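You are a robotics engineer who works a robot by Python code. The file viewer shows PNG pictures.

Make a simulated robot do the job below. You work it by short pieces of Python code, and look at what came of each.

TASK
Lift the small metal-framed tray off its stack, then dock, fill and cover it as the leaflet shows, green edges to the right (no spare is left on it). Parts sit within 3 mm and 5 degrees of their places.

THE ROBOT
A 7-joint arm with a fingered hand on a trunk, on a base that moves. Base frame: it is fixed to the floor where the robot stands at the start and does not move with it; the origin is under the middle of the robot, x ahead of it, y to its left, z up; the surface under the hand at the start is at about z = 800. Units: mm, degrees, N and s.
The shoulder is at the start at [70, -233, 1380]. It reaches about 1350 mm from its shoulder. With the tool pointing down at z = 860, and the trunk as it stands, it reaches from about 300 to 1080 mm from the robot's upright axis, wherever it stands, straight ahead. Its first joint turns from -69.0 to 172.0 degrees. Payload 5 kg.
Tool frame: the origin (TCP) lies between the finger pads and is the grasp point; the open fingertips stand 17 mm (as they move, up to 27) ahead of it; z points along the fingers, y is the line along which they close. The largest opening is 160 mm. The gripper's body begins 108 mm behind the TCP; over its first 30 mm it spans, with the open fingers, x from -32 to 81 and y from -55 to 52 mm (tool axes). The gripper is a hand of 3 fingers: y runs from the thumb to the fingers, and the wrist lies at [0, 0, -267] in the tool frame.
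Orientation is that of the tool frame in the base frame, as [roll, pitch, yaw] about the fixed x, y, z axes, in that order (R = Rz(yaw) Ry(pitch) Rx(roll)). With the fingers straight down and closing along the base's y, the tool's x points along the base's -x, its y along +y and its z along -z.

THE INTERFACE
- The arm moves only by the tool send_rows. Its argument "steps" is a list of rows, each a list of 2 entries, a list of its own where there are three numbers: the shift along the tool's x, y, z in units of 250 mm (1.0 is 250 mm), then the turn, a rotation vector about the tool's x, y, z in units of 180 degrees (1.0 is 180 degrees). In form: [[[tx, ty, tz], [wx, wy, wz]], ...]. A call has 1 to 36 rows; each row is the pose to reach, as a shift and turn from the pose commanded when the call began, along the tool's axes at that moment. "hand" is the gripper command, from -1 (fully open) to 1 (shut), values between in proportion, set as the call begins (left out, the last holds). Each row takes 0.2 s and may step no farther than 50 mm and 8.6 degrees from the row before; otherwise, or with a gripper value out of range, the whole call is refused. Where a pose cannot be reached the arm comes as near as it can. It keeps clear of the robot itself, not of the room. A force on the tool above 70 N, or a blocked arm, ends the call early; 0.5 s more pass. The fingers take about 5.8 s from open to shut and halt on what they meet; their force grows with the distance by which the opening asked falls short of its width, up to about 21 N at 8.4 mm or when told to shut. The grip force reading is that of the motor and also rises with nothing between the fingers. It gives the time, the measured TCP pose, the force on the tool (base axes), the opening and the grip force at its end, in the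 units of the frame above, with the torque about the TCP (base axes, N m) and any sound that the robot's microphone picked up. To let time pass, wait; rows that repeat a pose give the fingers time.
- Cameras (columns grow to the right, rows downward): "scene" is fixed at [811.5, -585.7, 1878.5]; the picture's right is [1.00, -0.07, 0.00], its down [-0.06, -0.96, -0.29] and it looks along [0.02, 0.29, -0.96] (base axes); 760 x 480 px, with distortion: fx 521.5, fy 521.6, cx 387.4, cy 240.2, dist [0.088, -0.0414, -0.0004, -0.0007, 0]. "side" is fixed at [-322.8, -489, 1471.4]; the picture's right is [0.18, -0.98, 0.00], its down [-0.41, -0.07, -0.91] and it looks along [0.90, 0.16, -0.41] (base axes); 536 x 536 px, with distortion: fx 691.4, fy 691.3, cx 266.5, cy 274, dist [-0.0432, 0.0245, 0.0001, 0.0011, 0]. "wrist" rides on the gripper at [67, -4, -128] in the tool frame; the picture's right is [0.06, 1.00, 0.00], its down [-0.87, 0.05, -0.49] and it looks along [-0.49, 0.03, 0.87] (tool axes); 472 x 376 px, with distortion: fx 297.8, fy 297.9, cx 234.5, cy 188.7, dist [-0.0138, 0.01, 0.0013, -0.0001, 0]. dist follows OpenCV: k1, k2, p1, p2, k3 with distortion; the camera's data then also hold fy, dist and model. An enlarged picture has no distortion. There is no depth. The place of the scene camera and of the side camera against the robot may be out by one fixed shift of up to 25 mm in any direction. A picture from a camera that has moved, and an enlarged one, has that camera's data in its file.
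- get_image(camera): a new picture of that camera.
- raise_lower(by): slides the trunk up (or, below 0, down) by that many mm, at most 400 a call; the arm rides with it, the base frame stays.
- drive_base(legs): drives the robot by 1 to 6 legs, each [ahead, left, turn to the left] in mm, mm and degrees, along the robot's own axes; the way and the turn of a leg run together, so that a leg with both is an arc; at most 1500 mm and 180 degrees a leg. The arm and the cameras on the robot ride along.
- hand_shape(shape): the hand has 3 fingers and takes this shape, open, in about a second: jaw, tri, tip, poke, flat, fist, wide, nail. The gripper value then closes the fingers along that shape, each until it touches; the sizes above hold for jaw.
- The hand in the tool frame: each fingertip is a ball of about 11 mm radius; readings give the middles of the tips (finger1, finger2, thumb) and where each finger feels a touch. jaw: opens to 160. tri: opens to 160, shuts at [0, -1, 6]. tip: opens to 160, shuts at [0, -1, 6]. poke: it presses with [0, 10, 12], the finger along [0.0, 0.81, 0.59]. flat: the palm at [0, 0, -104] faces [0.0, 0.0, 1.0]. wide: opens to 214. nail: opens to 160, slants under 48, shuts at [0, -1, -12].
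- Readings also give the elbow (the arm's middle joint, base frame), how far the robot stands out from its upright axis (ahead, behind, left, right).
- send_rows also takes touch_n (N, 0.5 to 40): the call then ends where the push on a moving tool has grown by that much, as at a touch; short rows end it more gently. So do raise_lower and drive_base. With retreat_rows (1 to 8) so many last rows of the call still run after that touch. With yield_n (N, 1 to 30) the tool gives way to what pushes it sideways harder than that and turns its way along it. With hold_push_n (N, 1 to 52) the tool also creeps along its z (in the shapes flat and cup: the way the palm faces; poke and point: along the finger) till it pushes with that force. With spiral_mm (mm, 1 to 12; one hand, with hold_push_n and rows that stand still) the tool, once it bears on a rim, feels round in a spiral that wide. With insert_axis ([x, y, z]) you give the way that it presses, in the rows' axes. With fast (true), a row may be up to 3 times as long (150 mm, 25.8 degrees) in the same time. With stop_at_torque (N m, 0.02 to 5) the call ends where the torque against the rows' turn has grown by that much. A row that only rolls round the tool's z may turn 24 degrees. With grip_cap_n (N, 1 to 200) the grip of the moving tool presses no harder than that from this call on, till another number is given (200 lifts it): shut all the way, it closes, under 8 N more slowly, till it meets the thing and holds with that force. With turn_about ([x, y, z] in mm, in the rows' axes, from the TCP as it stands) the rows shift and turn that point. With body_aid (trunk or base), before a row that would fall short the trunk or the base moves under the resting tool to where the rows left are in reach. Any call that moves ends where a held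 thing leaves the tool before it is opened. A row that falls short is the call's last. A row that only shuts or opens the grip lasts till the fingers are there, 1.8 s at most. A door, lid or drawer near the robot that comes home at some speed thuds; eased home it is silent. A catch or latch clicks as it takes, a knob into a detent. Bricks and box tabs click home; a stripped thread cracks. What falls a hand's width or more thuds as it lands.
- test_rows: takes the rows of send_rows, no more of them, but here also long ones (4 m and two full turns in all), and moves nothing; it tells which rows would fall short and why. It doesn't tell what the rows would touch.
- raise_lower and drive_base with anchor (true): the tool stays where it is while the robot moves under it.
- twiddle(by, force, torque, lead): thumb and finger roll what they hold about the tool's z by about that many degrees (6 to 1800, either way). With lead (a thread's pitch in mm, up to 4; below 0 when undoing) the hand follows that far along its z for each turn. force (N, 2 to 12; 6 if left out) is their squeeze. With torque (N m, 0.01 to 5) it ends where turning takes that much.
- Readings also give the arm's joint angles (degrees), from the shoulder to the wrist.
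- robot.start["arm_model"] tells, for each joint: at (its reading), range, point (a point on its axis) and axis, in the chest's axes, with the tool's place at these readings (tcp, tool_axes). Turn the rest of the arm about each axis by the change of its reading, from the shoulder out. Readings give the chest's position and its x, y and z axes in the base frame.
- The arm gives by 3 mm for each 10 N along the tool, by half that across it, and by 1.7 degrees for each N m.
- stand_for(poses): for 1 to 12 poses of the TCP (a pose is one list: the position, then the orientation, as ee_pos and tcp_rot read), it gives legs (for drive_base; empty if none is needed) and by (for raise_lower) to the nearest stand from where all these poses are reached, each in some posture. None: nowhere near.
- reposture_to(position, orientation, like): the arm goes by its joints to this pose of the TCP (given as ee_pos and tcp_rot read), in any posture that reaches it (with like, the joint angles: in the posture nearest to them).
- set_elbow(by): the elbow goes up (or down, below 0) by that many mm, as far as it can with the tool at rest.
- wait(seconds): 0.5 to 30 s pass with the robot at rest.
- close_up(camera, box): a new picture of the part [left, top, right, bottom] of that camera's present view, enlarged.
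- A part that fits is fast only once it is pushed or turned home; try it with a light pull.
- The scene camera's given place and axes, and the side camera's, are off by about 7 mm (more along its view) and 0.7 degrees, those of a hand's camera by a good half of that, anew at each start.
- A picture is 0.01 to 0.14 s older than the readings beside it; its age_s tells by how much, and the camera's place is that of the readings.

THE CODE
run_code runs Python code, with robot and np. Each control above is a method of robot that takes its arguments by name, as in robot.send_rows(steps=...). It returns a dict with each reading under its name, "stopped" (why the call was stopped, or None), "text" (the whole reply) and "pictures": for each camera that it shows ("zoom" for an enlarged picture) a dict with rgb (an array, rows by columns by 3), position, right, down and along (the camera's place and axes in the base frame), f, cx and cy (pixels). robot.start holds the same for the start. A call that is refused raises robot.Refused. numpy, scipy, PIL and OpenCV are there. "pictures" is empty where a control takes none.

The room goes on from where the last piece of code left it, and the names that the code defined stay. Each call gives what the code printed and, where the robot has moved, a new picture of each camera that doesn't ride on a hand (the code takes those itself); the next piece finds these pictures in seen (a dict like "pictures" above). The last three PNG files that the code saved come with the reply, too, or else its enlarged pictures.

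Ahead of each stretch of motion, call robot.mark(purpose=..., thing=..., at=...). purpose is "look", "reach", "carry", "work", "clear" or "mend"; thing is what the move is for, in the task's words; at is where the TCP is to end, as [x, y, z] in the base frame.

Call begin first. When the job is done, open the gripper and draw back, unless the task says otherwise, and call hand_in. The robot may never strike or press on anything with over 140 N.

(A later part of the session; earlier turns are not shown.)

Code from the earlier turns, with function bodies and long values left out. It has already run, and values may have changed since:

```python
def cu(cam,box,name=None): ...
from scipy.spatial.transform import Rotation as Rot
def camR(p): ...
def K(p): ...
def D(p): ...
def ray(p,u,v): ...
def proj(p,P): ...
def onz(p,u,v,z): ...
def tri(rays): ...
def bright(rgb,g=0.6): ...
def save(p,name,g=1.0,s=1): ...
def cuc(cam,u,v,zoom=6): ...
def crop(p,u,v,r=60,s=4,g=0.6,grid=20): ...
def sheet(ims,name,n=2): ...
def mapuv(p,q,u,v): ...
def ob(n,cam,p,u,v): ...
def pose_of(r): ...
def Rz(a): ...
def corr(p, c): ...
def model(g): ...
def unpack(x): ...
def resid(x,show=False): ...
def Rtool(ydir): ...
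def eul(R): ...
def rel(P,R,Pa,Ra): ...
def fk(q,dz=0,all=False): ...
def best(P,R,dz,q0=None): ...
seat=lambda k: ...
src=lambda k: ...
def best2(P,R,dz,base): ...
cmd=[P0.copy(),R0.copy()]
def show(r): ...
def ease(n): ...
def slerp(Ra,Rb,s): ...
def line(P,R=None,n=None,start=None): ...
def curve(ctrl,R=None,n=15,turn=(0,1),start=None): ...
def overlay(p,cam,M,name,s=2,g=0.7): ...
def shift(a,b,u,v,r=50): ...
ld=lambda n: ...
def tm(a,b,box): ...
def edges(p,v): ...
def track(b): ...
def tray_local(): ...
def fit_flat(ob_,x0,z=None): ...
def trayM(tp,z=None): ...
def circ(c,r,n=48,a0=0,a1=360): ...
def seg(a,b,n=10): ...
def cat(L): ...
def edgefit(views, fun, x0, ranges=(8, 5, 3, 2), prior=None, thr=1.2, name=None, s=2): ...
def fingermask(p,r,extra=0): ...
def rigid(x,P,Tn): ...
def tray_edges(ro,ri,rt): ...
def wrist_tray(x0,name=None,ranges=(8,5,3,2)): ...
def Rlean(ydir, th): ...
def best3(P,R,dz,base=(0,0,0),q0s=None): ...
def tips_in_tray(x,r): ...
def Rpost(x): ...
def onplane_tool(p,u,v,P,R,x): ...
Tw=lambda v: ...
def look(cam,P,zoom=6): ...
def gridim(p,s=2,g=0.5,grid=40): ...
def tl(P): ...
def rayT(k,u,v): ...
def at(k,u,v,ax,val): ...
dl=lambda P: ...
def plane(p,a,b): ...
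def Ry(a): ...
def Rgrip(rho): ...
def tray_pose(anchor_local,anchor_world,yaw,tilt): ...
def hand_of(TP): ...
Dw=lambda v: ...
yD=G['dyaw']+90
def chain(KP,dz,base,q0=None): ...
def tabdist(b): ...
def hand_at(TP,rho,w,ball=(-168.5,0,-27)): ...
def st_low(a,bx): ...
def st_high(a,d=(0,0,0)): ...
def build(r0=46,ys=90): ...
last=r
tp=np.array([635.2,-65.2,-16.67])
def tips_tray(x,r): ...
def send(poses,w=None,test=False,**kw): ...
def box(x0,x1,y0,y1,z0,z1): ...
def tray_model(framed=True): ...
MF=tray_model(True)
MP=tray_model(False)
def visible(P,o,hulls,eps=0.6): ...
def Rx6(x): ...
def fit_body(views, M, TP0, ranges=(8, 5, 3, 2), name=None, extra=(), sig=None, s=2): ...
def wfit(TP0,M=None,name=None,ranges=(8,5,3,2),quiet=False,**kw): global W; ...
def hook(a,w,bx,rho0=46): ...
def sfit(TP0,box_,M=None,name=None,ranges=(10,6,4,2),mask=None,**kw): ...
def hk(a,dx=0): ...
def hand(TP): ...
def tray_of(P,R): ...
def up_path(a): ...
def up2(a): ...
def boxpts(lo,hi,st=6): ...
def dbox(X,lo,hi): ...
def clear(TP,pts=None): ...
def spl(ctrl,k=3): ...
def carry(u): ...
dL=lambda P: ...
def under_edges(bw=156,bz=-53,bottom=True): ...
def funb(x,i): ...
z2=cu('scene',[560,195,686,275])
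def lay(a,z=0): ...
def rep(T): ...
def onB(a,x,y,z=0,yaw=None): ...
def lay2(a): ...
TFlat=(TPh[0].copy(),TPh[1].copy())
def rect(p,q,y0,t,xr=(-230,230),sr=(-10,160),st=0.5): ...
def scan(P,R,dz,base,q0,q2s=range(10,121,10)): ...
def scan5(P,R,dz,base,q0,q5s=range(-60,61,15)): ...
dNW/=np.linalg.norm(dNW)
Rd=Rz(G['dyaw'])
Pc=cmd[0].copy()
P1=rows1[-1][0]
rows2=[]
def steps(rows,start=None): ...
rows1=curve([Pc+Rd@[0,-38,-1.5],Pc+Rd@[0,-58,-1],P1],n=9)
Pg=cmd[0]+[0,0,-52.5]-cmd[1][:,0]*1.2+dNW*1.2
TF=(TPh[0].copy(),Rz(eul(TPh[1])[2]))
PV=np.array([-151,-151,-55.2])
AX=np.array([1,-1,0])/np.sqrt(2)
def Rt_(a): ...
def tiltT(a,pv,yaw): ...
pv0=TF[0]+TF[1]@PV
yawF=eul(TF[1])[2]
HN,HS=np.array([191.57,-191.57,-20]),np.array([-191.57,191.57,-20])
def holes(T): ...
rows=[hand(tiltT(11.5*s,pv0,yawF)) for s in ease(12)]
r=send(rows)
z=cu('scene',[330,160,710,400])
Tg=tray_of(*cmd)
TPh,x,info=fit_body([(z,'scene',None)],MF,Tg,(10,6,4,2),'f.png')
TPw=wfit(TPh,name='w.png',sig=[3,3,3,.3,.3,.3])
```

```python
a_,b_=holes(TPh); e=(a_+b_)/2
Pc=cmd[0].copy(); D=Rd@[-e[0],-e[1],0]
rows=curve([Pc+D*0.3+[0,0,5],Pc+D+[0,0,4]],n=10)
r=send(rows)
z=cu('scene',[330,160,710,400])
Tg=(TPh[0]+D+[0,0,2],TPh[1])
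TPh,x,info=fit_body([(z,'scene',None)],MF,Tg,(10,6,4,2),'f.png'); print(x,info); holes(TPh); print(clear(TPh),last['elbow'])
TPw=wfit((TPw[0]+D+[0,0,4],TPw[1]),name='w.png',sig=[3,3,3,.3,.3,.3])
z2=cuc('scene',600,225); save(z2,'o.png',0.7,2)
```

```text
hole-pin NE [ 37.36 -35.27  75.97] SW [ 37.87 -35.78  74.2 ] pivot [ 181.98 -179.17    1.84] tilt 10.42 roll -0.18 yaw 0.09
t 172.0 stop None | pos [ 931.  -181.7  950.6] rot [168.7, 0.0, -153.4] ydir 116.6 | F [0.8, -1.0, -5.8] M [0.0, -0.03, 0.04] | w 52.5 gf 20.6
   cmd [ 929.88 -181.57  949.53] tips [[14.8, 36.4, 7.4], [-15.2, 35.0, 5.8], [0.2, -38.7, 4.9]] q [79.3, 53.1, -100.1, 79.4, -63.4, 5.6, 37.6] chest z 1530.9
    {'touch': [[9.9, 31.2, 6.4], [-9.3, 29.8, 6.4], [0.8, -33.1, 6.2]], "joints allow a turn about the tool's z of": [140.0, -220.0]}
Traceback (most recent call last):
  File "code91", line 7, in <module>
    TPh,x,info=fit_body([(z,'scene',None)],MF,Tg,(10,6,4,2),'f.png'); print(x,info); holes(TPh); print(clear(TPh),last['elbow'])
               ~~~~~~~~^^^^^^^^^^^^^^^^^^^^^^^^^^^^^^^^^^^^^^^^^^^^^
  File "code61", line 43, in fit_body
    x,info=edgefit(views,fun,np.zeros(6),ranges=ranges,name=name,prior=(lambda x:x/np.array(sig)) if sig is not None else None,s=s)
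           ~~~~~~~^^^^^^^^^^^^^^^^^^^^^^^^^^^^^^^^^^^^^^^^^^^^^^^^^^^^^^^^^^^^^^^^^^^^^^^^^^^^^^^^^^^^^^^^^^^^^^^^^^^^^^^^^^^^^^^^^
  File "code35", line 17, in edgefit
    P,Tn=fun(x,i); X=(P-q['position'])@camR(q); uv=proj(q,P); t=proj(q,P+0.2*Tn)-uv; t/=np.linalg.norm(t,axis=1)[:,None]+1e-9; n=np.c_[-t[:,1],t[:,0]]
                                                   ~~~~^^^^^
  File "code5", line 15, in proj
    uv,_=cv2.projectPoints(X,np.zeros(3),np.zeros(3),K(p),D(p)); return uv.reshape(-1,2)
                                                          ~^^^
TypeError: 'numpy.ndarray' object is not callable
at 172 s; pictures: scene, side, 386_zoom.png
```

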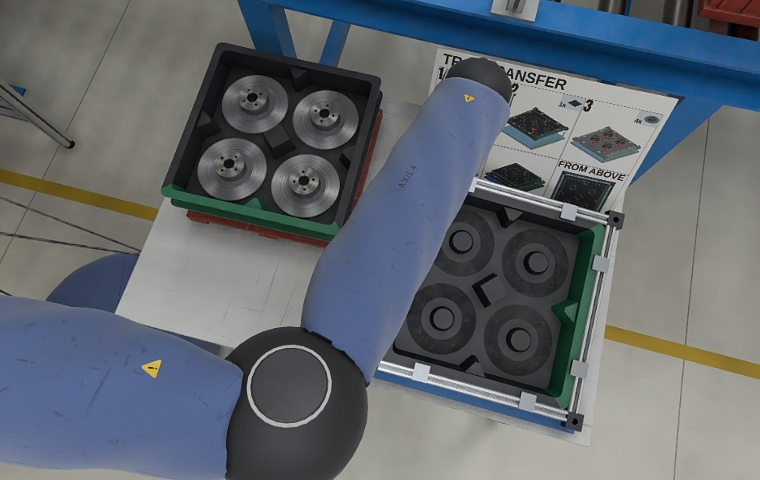

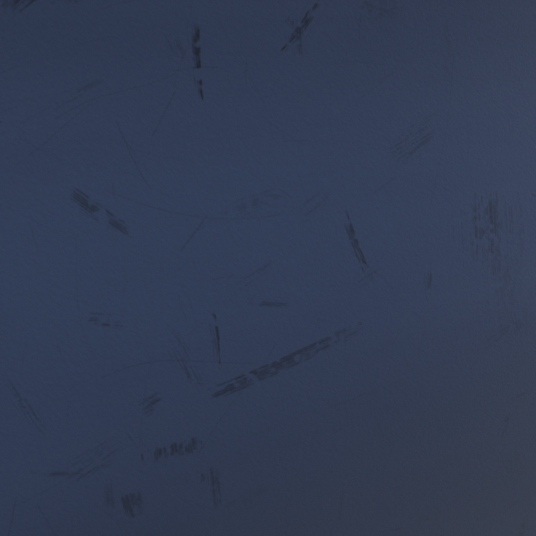

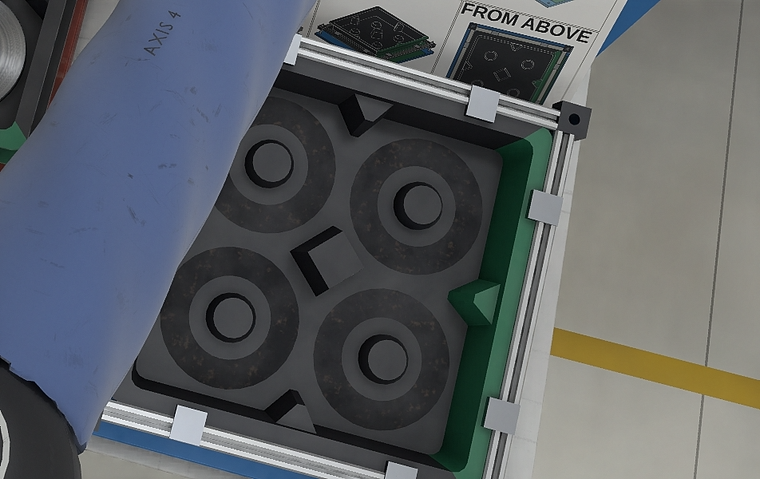

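```python
import linecache
src=''.join(linecache.getlines('code5')); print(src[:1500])
Dv=D.copy()
ln=[l for l in src.splitlines() if l.startswith('def D(') or l.startswith('D=')]; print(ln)
exec(ln[0])
TPh,x,info=fit_body([(z,'scene',None)],MF,Tg,(10,6,4,2),'f.png'); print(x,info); holes(TPh); print(clear(TPh),last['elbow'])
TPw=wfit((TPw[0]+Dv+[0,0,4],TPw[1]),name='w.png',sig=[3,3,3,.3,.3,.3])
z2=cuc('scene',600,225); save(z2,'o.png',0.7,2)
```

```text
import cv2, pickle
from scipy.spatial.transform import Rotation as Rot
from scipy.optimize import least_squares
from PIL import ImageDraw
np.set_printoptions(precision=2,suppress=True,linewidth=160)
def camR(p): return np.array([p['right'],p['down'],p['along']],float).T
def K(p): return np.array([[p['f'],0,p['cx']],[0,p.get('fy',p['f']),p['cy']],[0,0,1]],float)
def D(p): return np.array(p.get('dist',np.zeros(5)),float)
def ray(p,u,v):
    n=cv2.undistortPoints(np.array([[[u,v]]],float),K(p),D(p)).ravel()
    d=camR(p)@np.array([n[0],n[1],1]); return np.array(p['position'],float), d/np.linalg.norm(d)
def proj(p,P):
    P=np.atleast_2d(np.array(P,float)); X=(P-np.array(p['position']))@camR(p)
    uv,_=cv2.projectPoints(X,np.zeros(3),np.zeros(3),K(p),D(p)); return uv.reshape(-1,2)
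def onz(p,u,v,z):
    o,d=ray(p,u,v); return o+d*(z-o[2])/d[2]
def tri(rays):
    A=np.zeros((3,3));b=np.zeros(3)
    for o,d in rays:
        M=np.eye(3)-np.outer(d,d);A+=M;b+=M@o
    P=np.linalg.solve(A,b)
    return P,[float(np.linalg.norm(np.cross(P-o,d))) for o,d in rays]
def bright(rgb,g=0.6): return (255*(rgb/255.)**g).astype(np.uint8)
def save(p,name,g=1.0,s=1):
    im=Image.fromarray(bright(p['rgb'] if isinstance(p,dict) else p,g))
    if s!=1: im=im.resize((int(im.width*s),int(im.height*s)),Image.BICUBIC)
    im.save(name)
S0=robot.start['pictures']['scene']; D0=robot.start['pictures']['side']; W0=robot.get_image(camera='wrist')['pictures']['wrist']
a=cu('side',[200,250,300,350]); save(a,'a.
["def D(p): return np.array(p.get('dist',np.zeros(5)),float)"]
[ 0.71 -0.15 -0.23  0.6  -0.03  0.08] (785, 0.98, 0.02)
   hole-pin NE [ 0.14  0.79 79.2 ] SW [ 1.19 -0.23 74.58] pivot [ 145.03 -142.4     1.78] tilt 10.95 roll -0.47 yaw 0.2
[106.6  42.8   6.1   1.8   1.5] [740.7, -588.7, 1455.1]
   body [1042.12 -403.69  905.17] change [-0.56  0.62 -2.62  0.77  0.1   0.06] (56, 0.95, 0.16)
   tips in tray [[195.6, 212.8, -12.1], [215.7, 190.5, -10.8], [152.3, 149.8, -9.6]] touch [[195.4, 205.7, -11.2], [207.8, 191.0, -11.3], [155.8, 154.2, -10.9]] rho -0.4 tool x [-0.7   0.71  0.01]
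at 172 s; pictures: f.png, w.png, o.png
```

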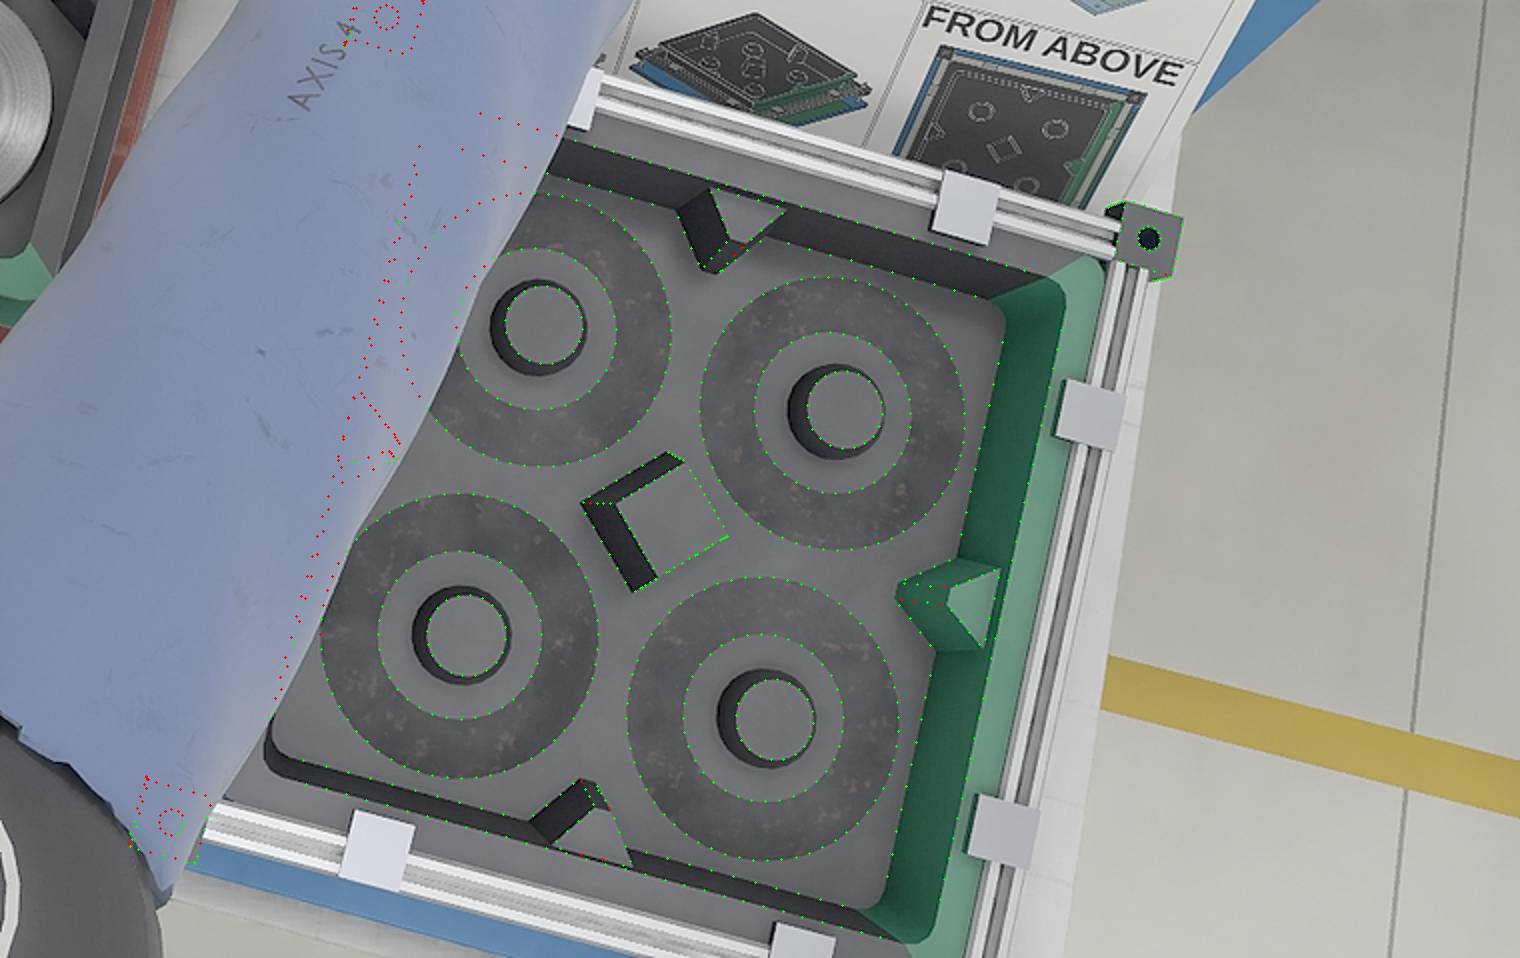

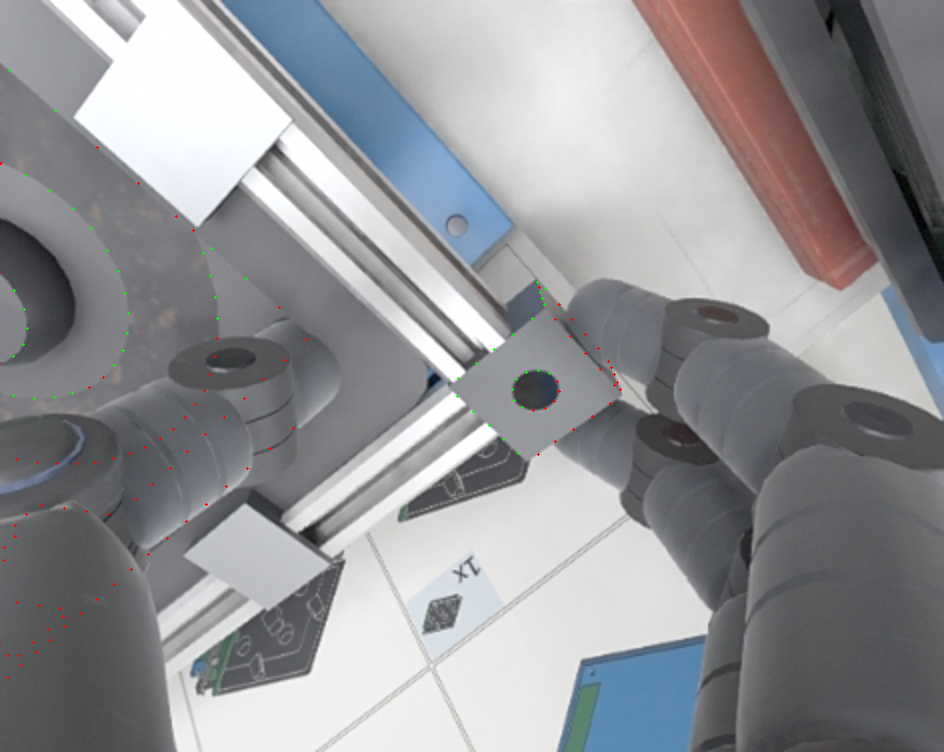

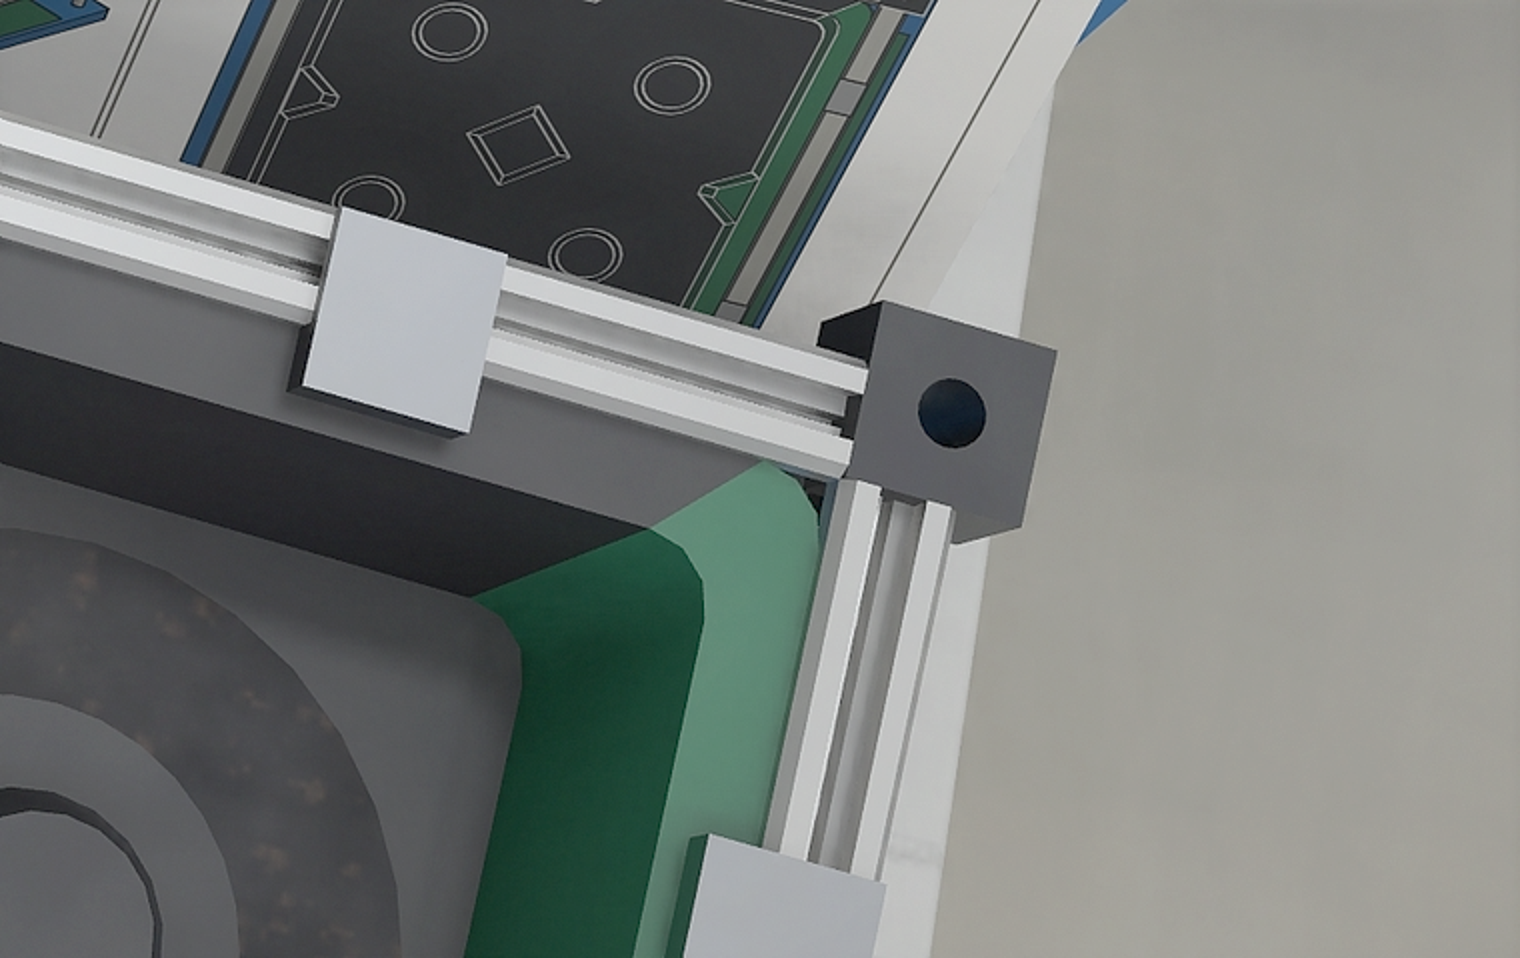

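```python
HP=TPh[1].T@(cmd[0]-TPh[0]); HR=TPh[1].T@cmd[1]
a0=10.95; Rres=TPh[1]@(Rz(yD)@Rt_(a0)).T; c0=dL(TPh[0]+TPh[1]@[0,0,-20]); pz0=dL(TPh[0]+TPh[1]@PV)[2]
def down(s):
    a=a0*(1-s); k=max(0,1-s*3)
    R=slerp(np.eye(3),Rres,1-s)@Rz(yD)@Rt_(a)
    oz=pz0*(1-s)+0.2*s-(R@PV)[2]; h=oz+(R@[0,0,-20])[2]
    za=-20+np.clip((60-h)/2,0,10); o=Dw([c0[0]*k,c0[1]*k,0])-R@[0,0,za]; o[2]=Dw([0,0,oz])[2]
    return o,R
rows=[hand(down(s)) for s in ease(20)]
print(cmd[0],hand(down(0))[0],rows[-1][0])
robot.mark(purpose='carry',thing='small metal-framed tray',at=[float(x) for x in rows[-1][0]])
r=send(rows,touch_n=12)
ss=np.linspace(0,1,101); sg=ss[np.argmin([abs(hand(down(s))[0][2]+1-last['ee_pos'][2]) for s in ss])]; print(sg)
z=cu('scene',[330,160,710,400])
TPh,x,info=fit_body([(z,'scene',None)],MF,down(sg),(10,6,4,2),'f.png'); print(x,info); holes(TPh); print(dL(TPh[0]),last['elbow'])
TPw=wfit((TPh[0]-[0,0,3.5],TPh[1]),name='w.png',sig=[3,3,3,.3,.3,.3])
z2=cuc('scene',600,225); save(z2,'o.png',0.7,2)
```

```text
[ 929.88 -181.57  949.53] [ 929.88 -181.57  949.53] [ 927.09 -174.92  860.4 ]
t 176.6 stop None | pos [ 926.6 -173.9  863.2] rot [179.3, -0.3, -153.5] ydir 116.5 | F [-1.3, -0.5, -4.8] M [-0.14, -0.13, -0.01] | w 52.6 gf 21.4
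   cmd [ 927.09 -174.92  860.4 ] tips [[14.8, 37.8, 5.7], [-15.2, 35.9, 7.4], [0.2, -38.7, 4.9]] q [75.8, 45.1, -104.4, 72.9, -63.4, -2.2, 39.8] chest z 1531.2
    {'touch': [[10.4, 31.6, 6.2], [-10.2, 29.9, 6.6], [-0.5, -31.9, 6.2]], "joints allow a turn about the tool's z of": [140.0, -230.0]}
0.98
[-0.12  0.6  -0.48 -0.26  0.11 -0.04] (920, 0.96, 0.01)
   hole-pin NE [-0.21  0.33 34.79] SW [-0.47  0.6  36.74] pivot [ 150.45 -150.71    0.41] tilt 0.04 roll 0.21 yaw -0.04
[-0.28  0.51 55.76] [742.2, -514.7, 1420.7]
   body [1039.9  -400.27  864.14] change [ 0.57 -0.35 -0.86  0.09  0.22 -0.02] (57, 0.98, 0.17)
   tips in tray [[195.9, 215.7, -7.3], [215.7, 193.1, -9.0], [151.9, 151.5, -7.1]] touch [[194.6, 208.2, -7.9], [207.9, 192.4, -8.3], [157.2, 155.8, -8.4]] rho 0.4 tool x [-0.7   0.71 -0.  ]
at 177 s; pictures: scene, side, f.png, w.png, o.png
```

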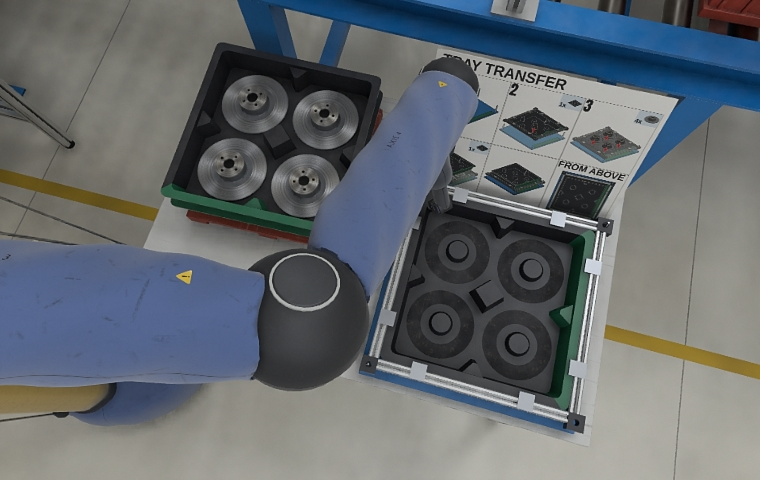

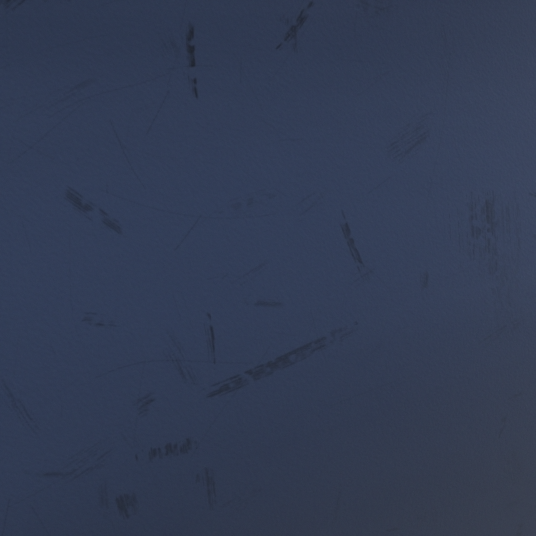

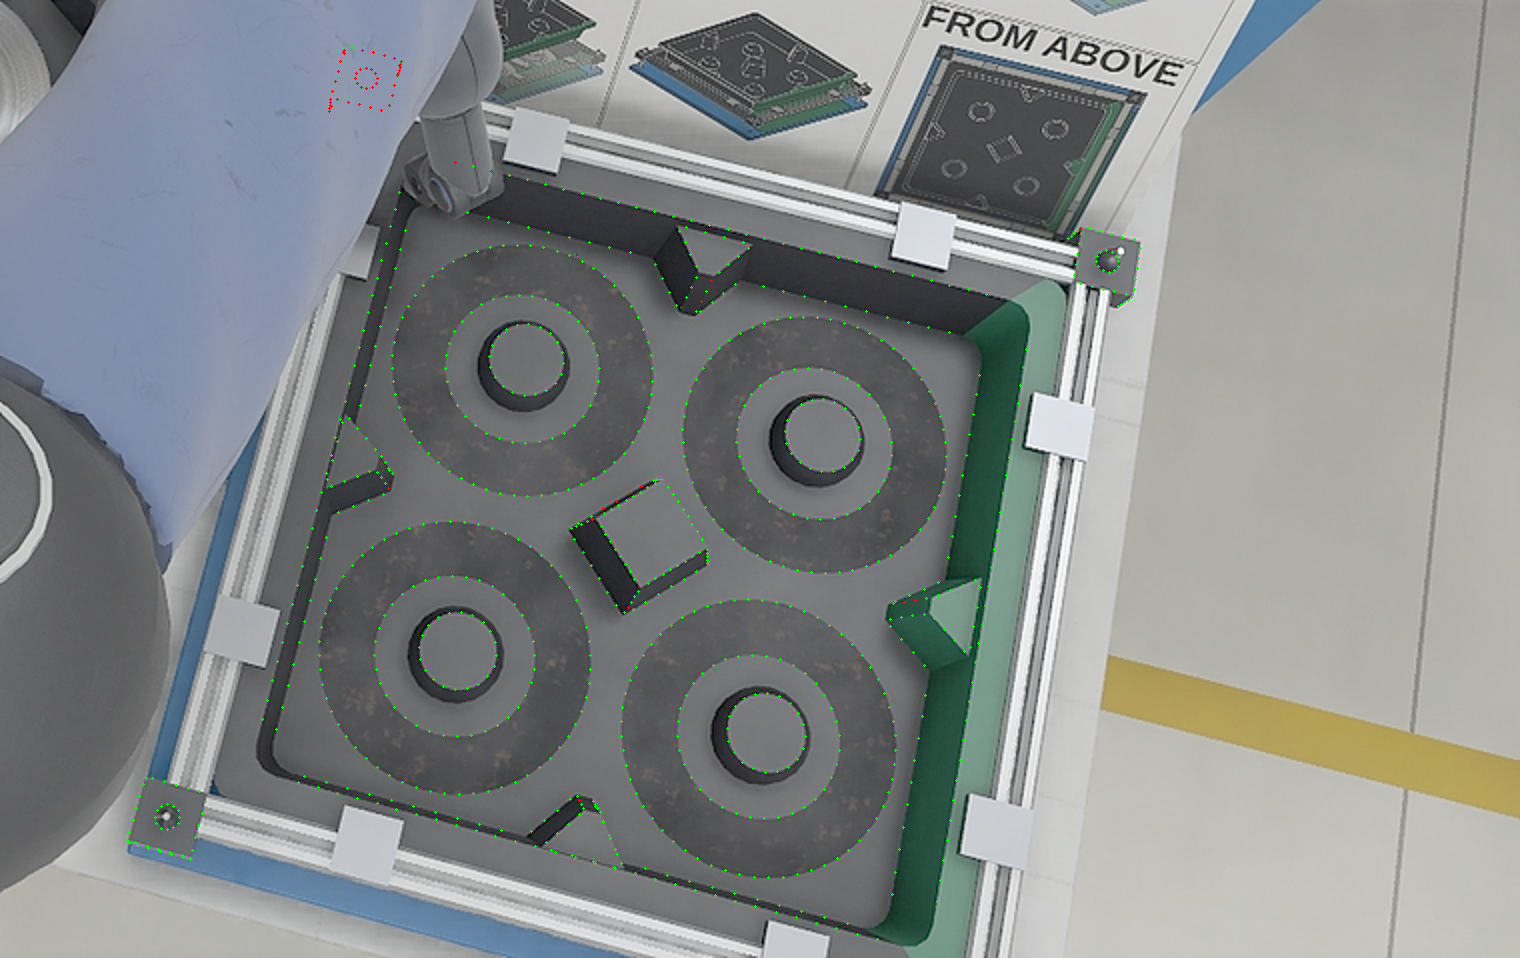

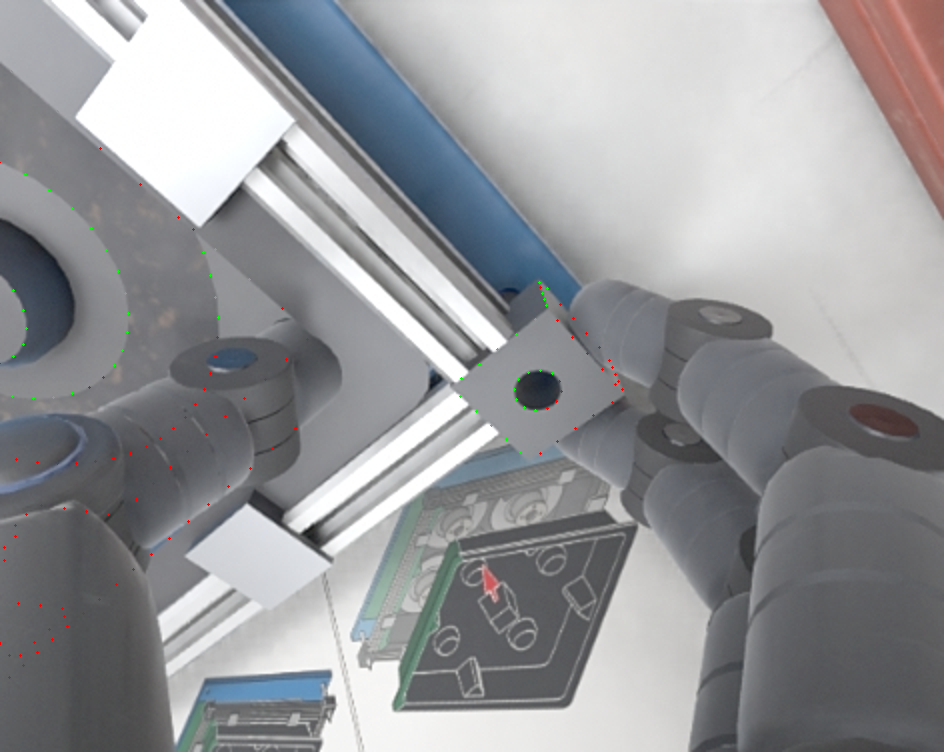

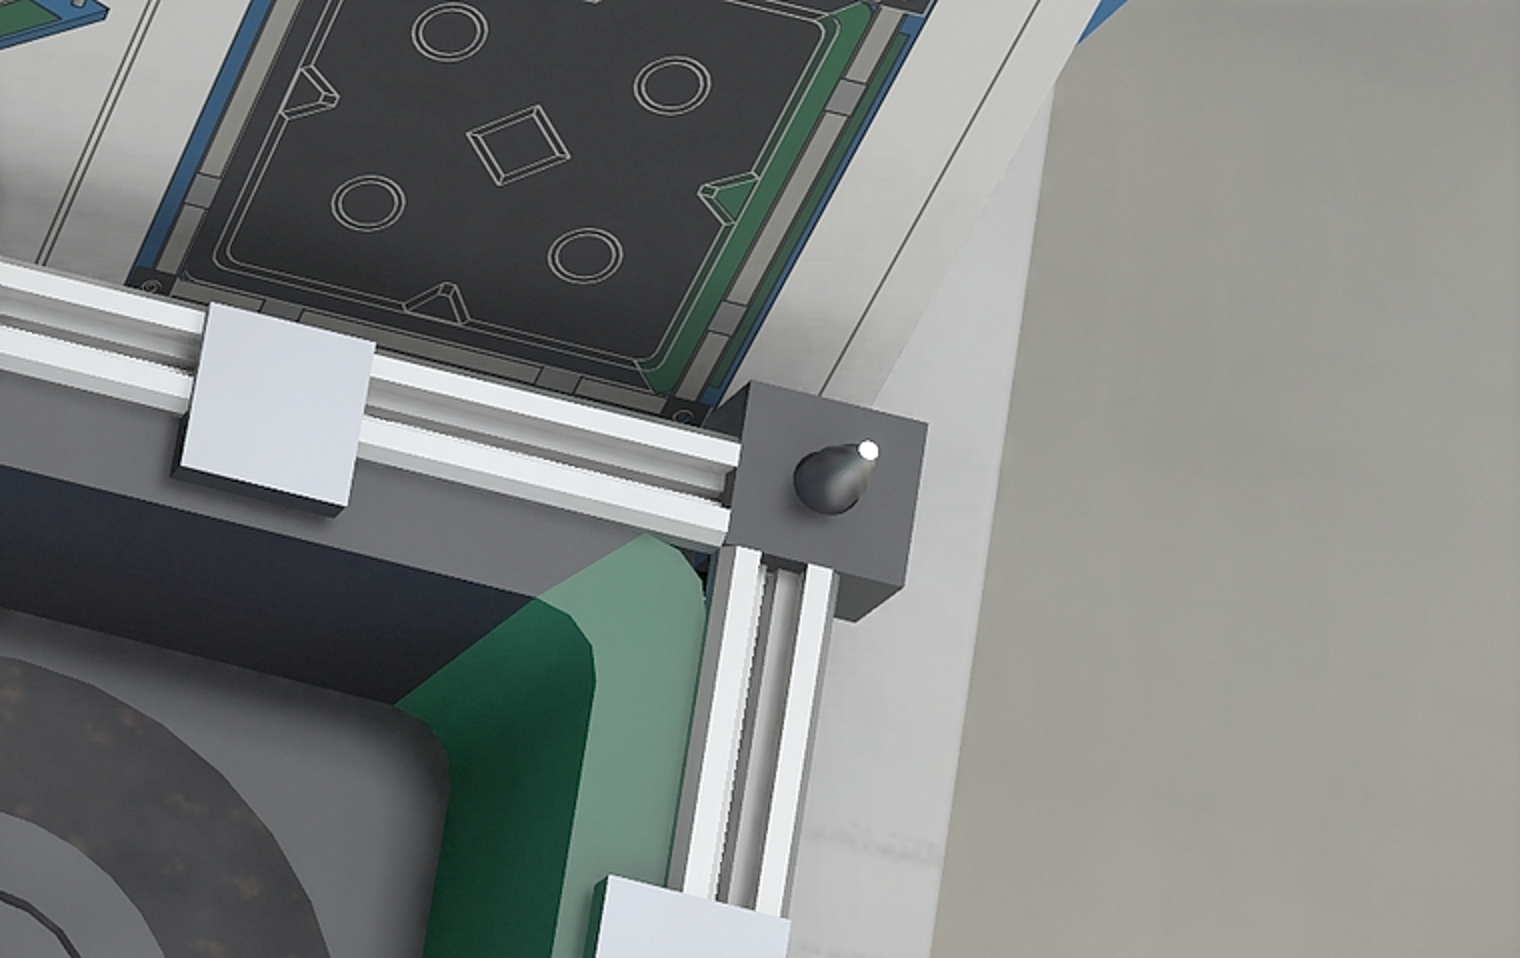

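```python
r=send(line(cmd[0]+[0,0,-3.5],n=2))
Pc=cmd[0].copy()
robot.mark(purpose='clear',thing='small metal-framed tray',at=[float(x) for x in Pc+[0,0,50]])
r=send([tuple(cmd)]*2,w=64)
z=cu('scene',[140,30,440,220])
zs=cu('scene',[110,30,430,245]); save(zs,'o.png',0.7,2)
z2=cuc('scene',235,165); save(z2,'o2.png',0.8,2)
TM=sfit((Tw([0,0,-41]),Rz(tp[2])),[110,30,430,245],M=MP,name='f.png'); print(tl(TM[0]))
```

```text
t 177.2 stop None | pos [ 927.3 -175.3  862.2] rot [179.3, -0.3, -153.5] ydir 116.5 | F [-3.6, -0.3, 0.7] M [-0.15, -0.09, -0.06] | w 52.6 gf 21.2
   cmd [ 927.09 -174.92  856.9 ] tips [[14.8, 37.8, 5.7], [-14.9, 35.5, 5.6], [0.2, -38.7, 4.9]] q [75.7, 45.0, -104.4, 72.6, -63.3, -2.2, 39.7] chest z 1532.9
    {'touch': [[10.3, 30.5, 6.6], [-9.7, 29.4, 6.6], [0.3, -32.1, 5.2]], "joints allow a turn about the tool's z of": [140.0, -230.0]}
t 178.8 stop None | pos [ 927.5 -175.3  862. ] rot [179.2, -0.5, -153.6] ydir 116.39 | F [0.5, -0.4, -1.3] M [0.01, -0.02, -0.01] | w 63.8 gf 0.0
   cmd [ 927.09 -174.92  856.9 ] tips [[15.3, 43.6, 6.2], [-14.6, 42.3, 6.3], [-0.1, -44.8, 5.7]] q [75.6, 45.0, -104.4, 72.5, -63.3, -2.1, 39.7] chest z 1532.7
    {'mean force': [-1.34, -0.07, -0.67], "joints allow a turn about the tool's z of": [140.0, -230.0]}
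   scene body [635.88 -66.96 926.91] change [ 0.68 -1.76 -0.17 -0.13 -0.06 -0.12] (606, 0.72, 0.25) euler [ -0.11  -0.1  -16.79]
[  1.16  -1.49 -41.17]
at 179 s; pictures: scene, side, o.png, o2.png, f.png
```

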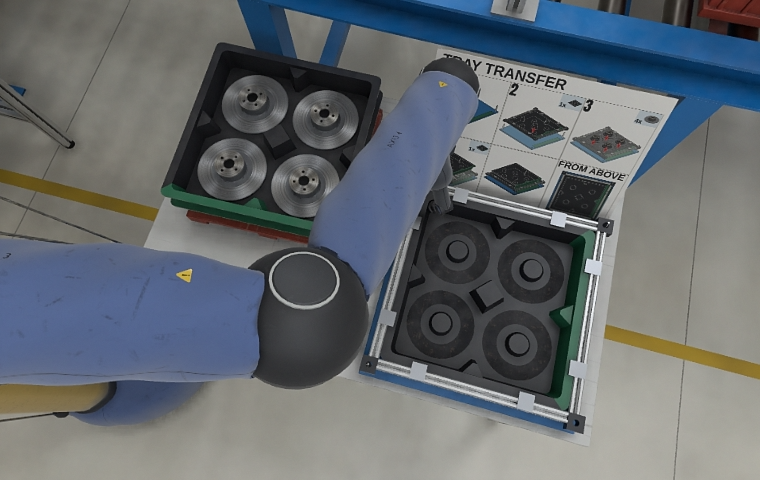

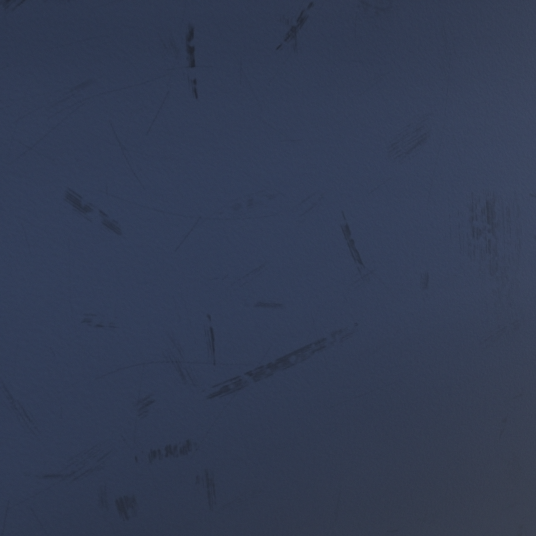

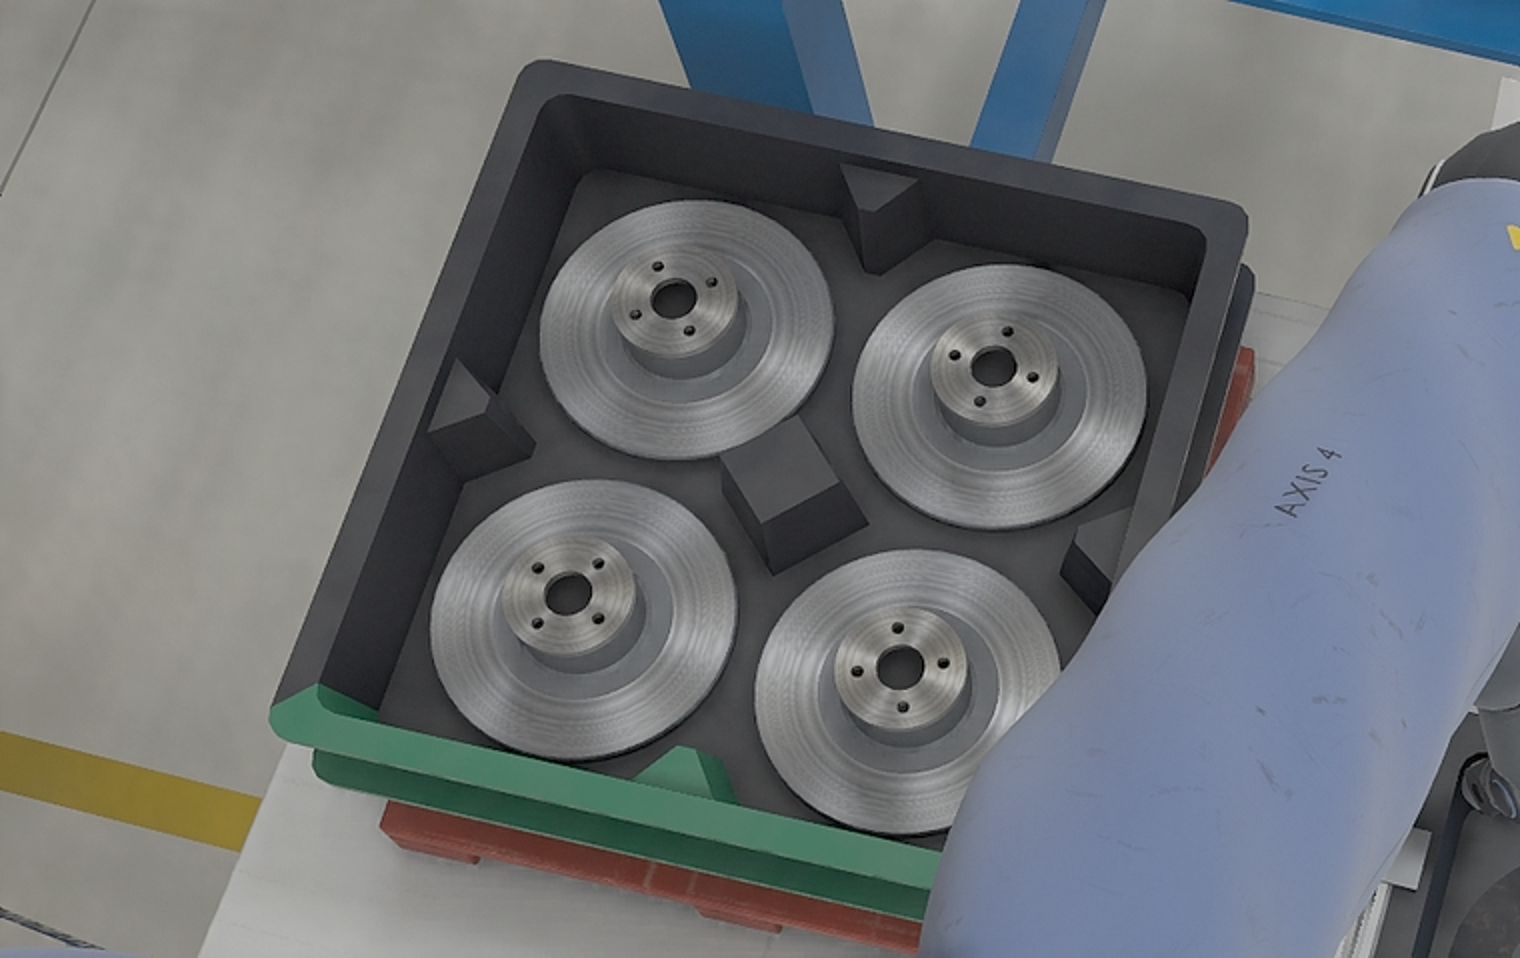

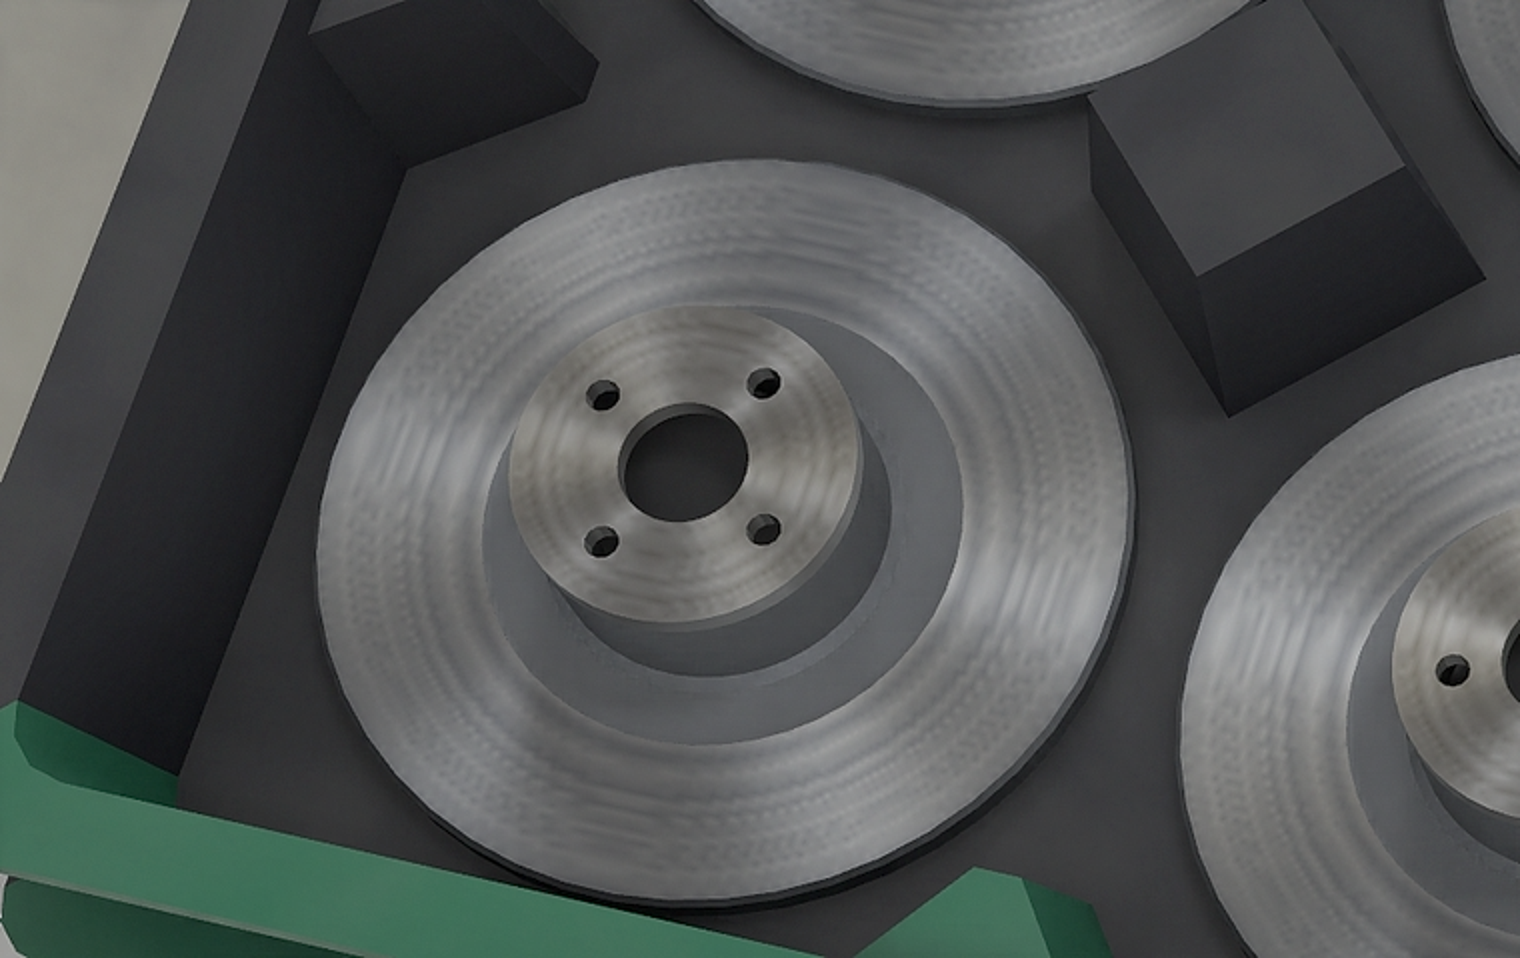

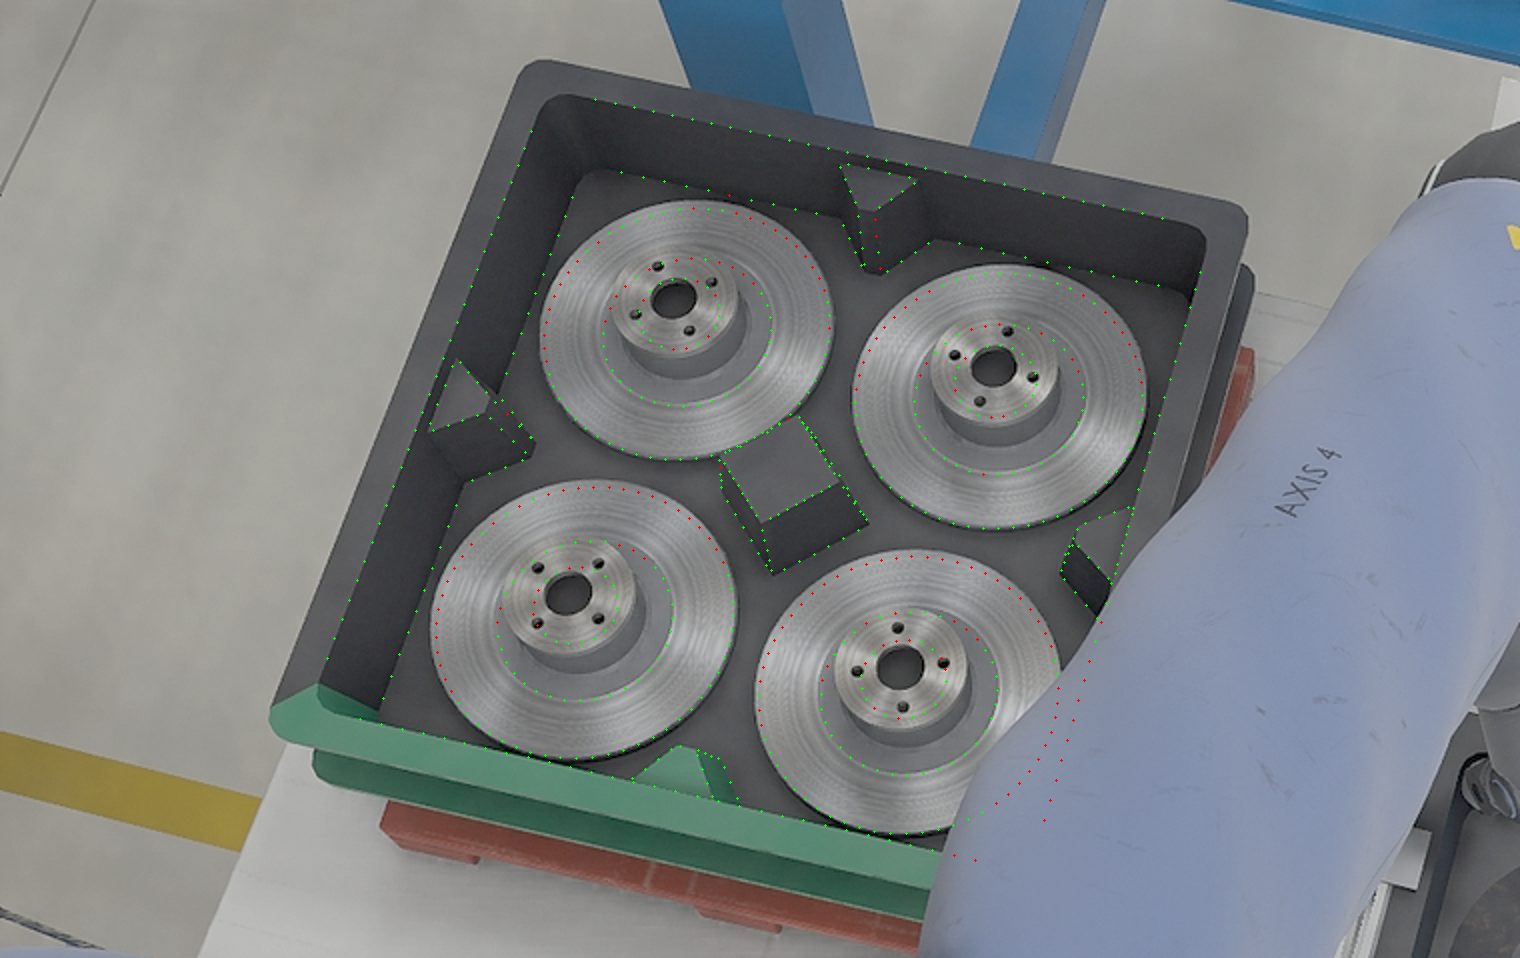

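```python
Pp,Tp=MP[1]
cent=np.array([[sx*76.7,sy*76.7] for sx in (1,-1) for sy in (1,-1)])
keep=np.min(np.linalg.norm(Pp[:,None,:2]-cent[None],axis=2),axis=1)>70
def outer(w): return cat([(lambda s,Q:(s[0]@Q.T,s[1]@Q.T))(seg([w,-200,-4.3],[w,200,-4.3],24),Rz(90*k)) for k in range(4)])
MPe=(MP[0],(Pp[keep],Tp[keep]))
zs=cu('scene',[110,30,430,245])
TM,x,info=fit_body([(zs,'scene',None)],MPe,TM,(4,2,1.5)); print(TM[0],np.array(eul(TM[1])),info)
xo,info=edgefit([(zs,'scene',None)],lambda x,i:(outer(x[0])[0]@TM[1].T+TM[0],outer(x[0])[1]@TM[1].T),[177.],(5,3,2)); print('flange',xo,info)
MPe=(MP[0],cat([(Pp[keep],Tp[keep]),outer(xo[0])])); MPf=(MP[0],cat([MP[1],outer(xo[0])]))
c0=np.array([TM[0]+TM[1]@[cx_,cy_,-49.9] for cx_,cy_ in cent]); zf=c0[:,2].mean()
def fund(x,i):
    L=[]
    for k in range(4):
        c=np.r_[c0[k,:2]+x[2*k:2*k+2],zf]
        L+=[circ(c+[0,0,x[8]],x[9],60),circ(c+[0,0,x[10]],x[11],30),circ(c+[0,0,x[10]],x[12],10,200,380),circ(c+[0,0,x[8]],x[13],24,180,400)]
    return cat(L)
xd,info=edgefit([(zs,'scene',None)],fund,np.r_[np.zeros(8),6,67,28,28.3,10.6,39.8],(5,3,2,1.5),prior=lambda x:x[:8]/1.0,name='f.png'); print(xd,info)
print(c0)
```

```text
[635.87 -66.88 926.68] [ -0.1   -0.06 -16.79] (299, 0.96, 0.01)
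flange [176.66] (80, 0.61, 0.17)
[ 0.66  0.44  0.28  0.16  0.41  0.02  0.28 -0.09  4.35 69.   28.52 29.09 10.72 40.66] (474, 0.96, 0.03)
[[ 731.49  -15.71  876.72]
 [ 687.17 -162.57  877.  ]
 [ 584.62   28.61  876.55]
 [ 540.31 -118.26  876.83]]
at 179 s; pictures: f.png
```

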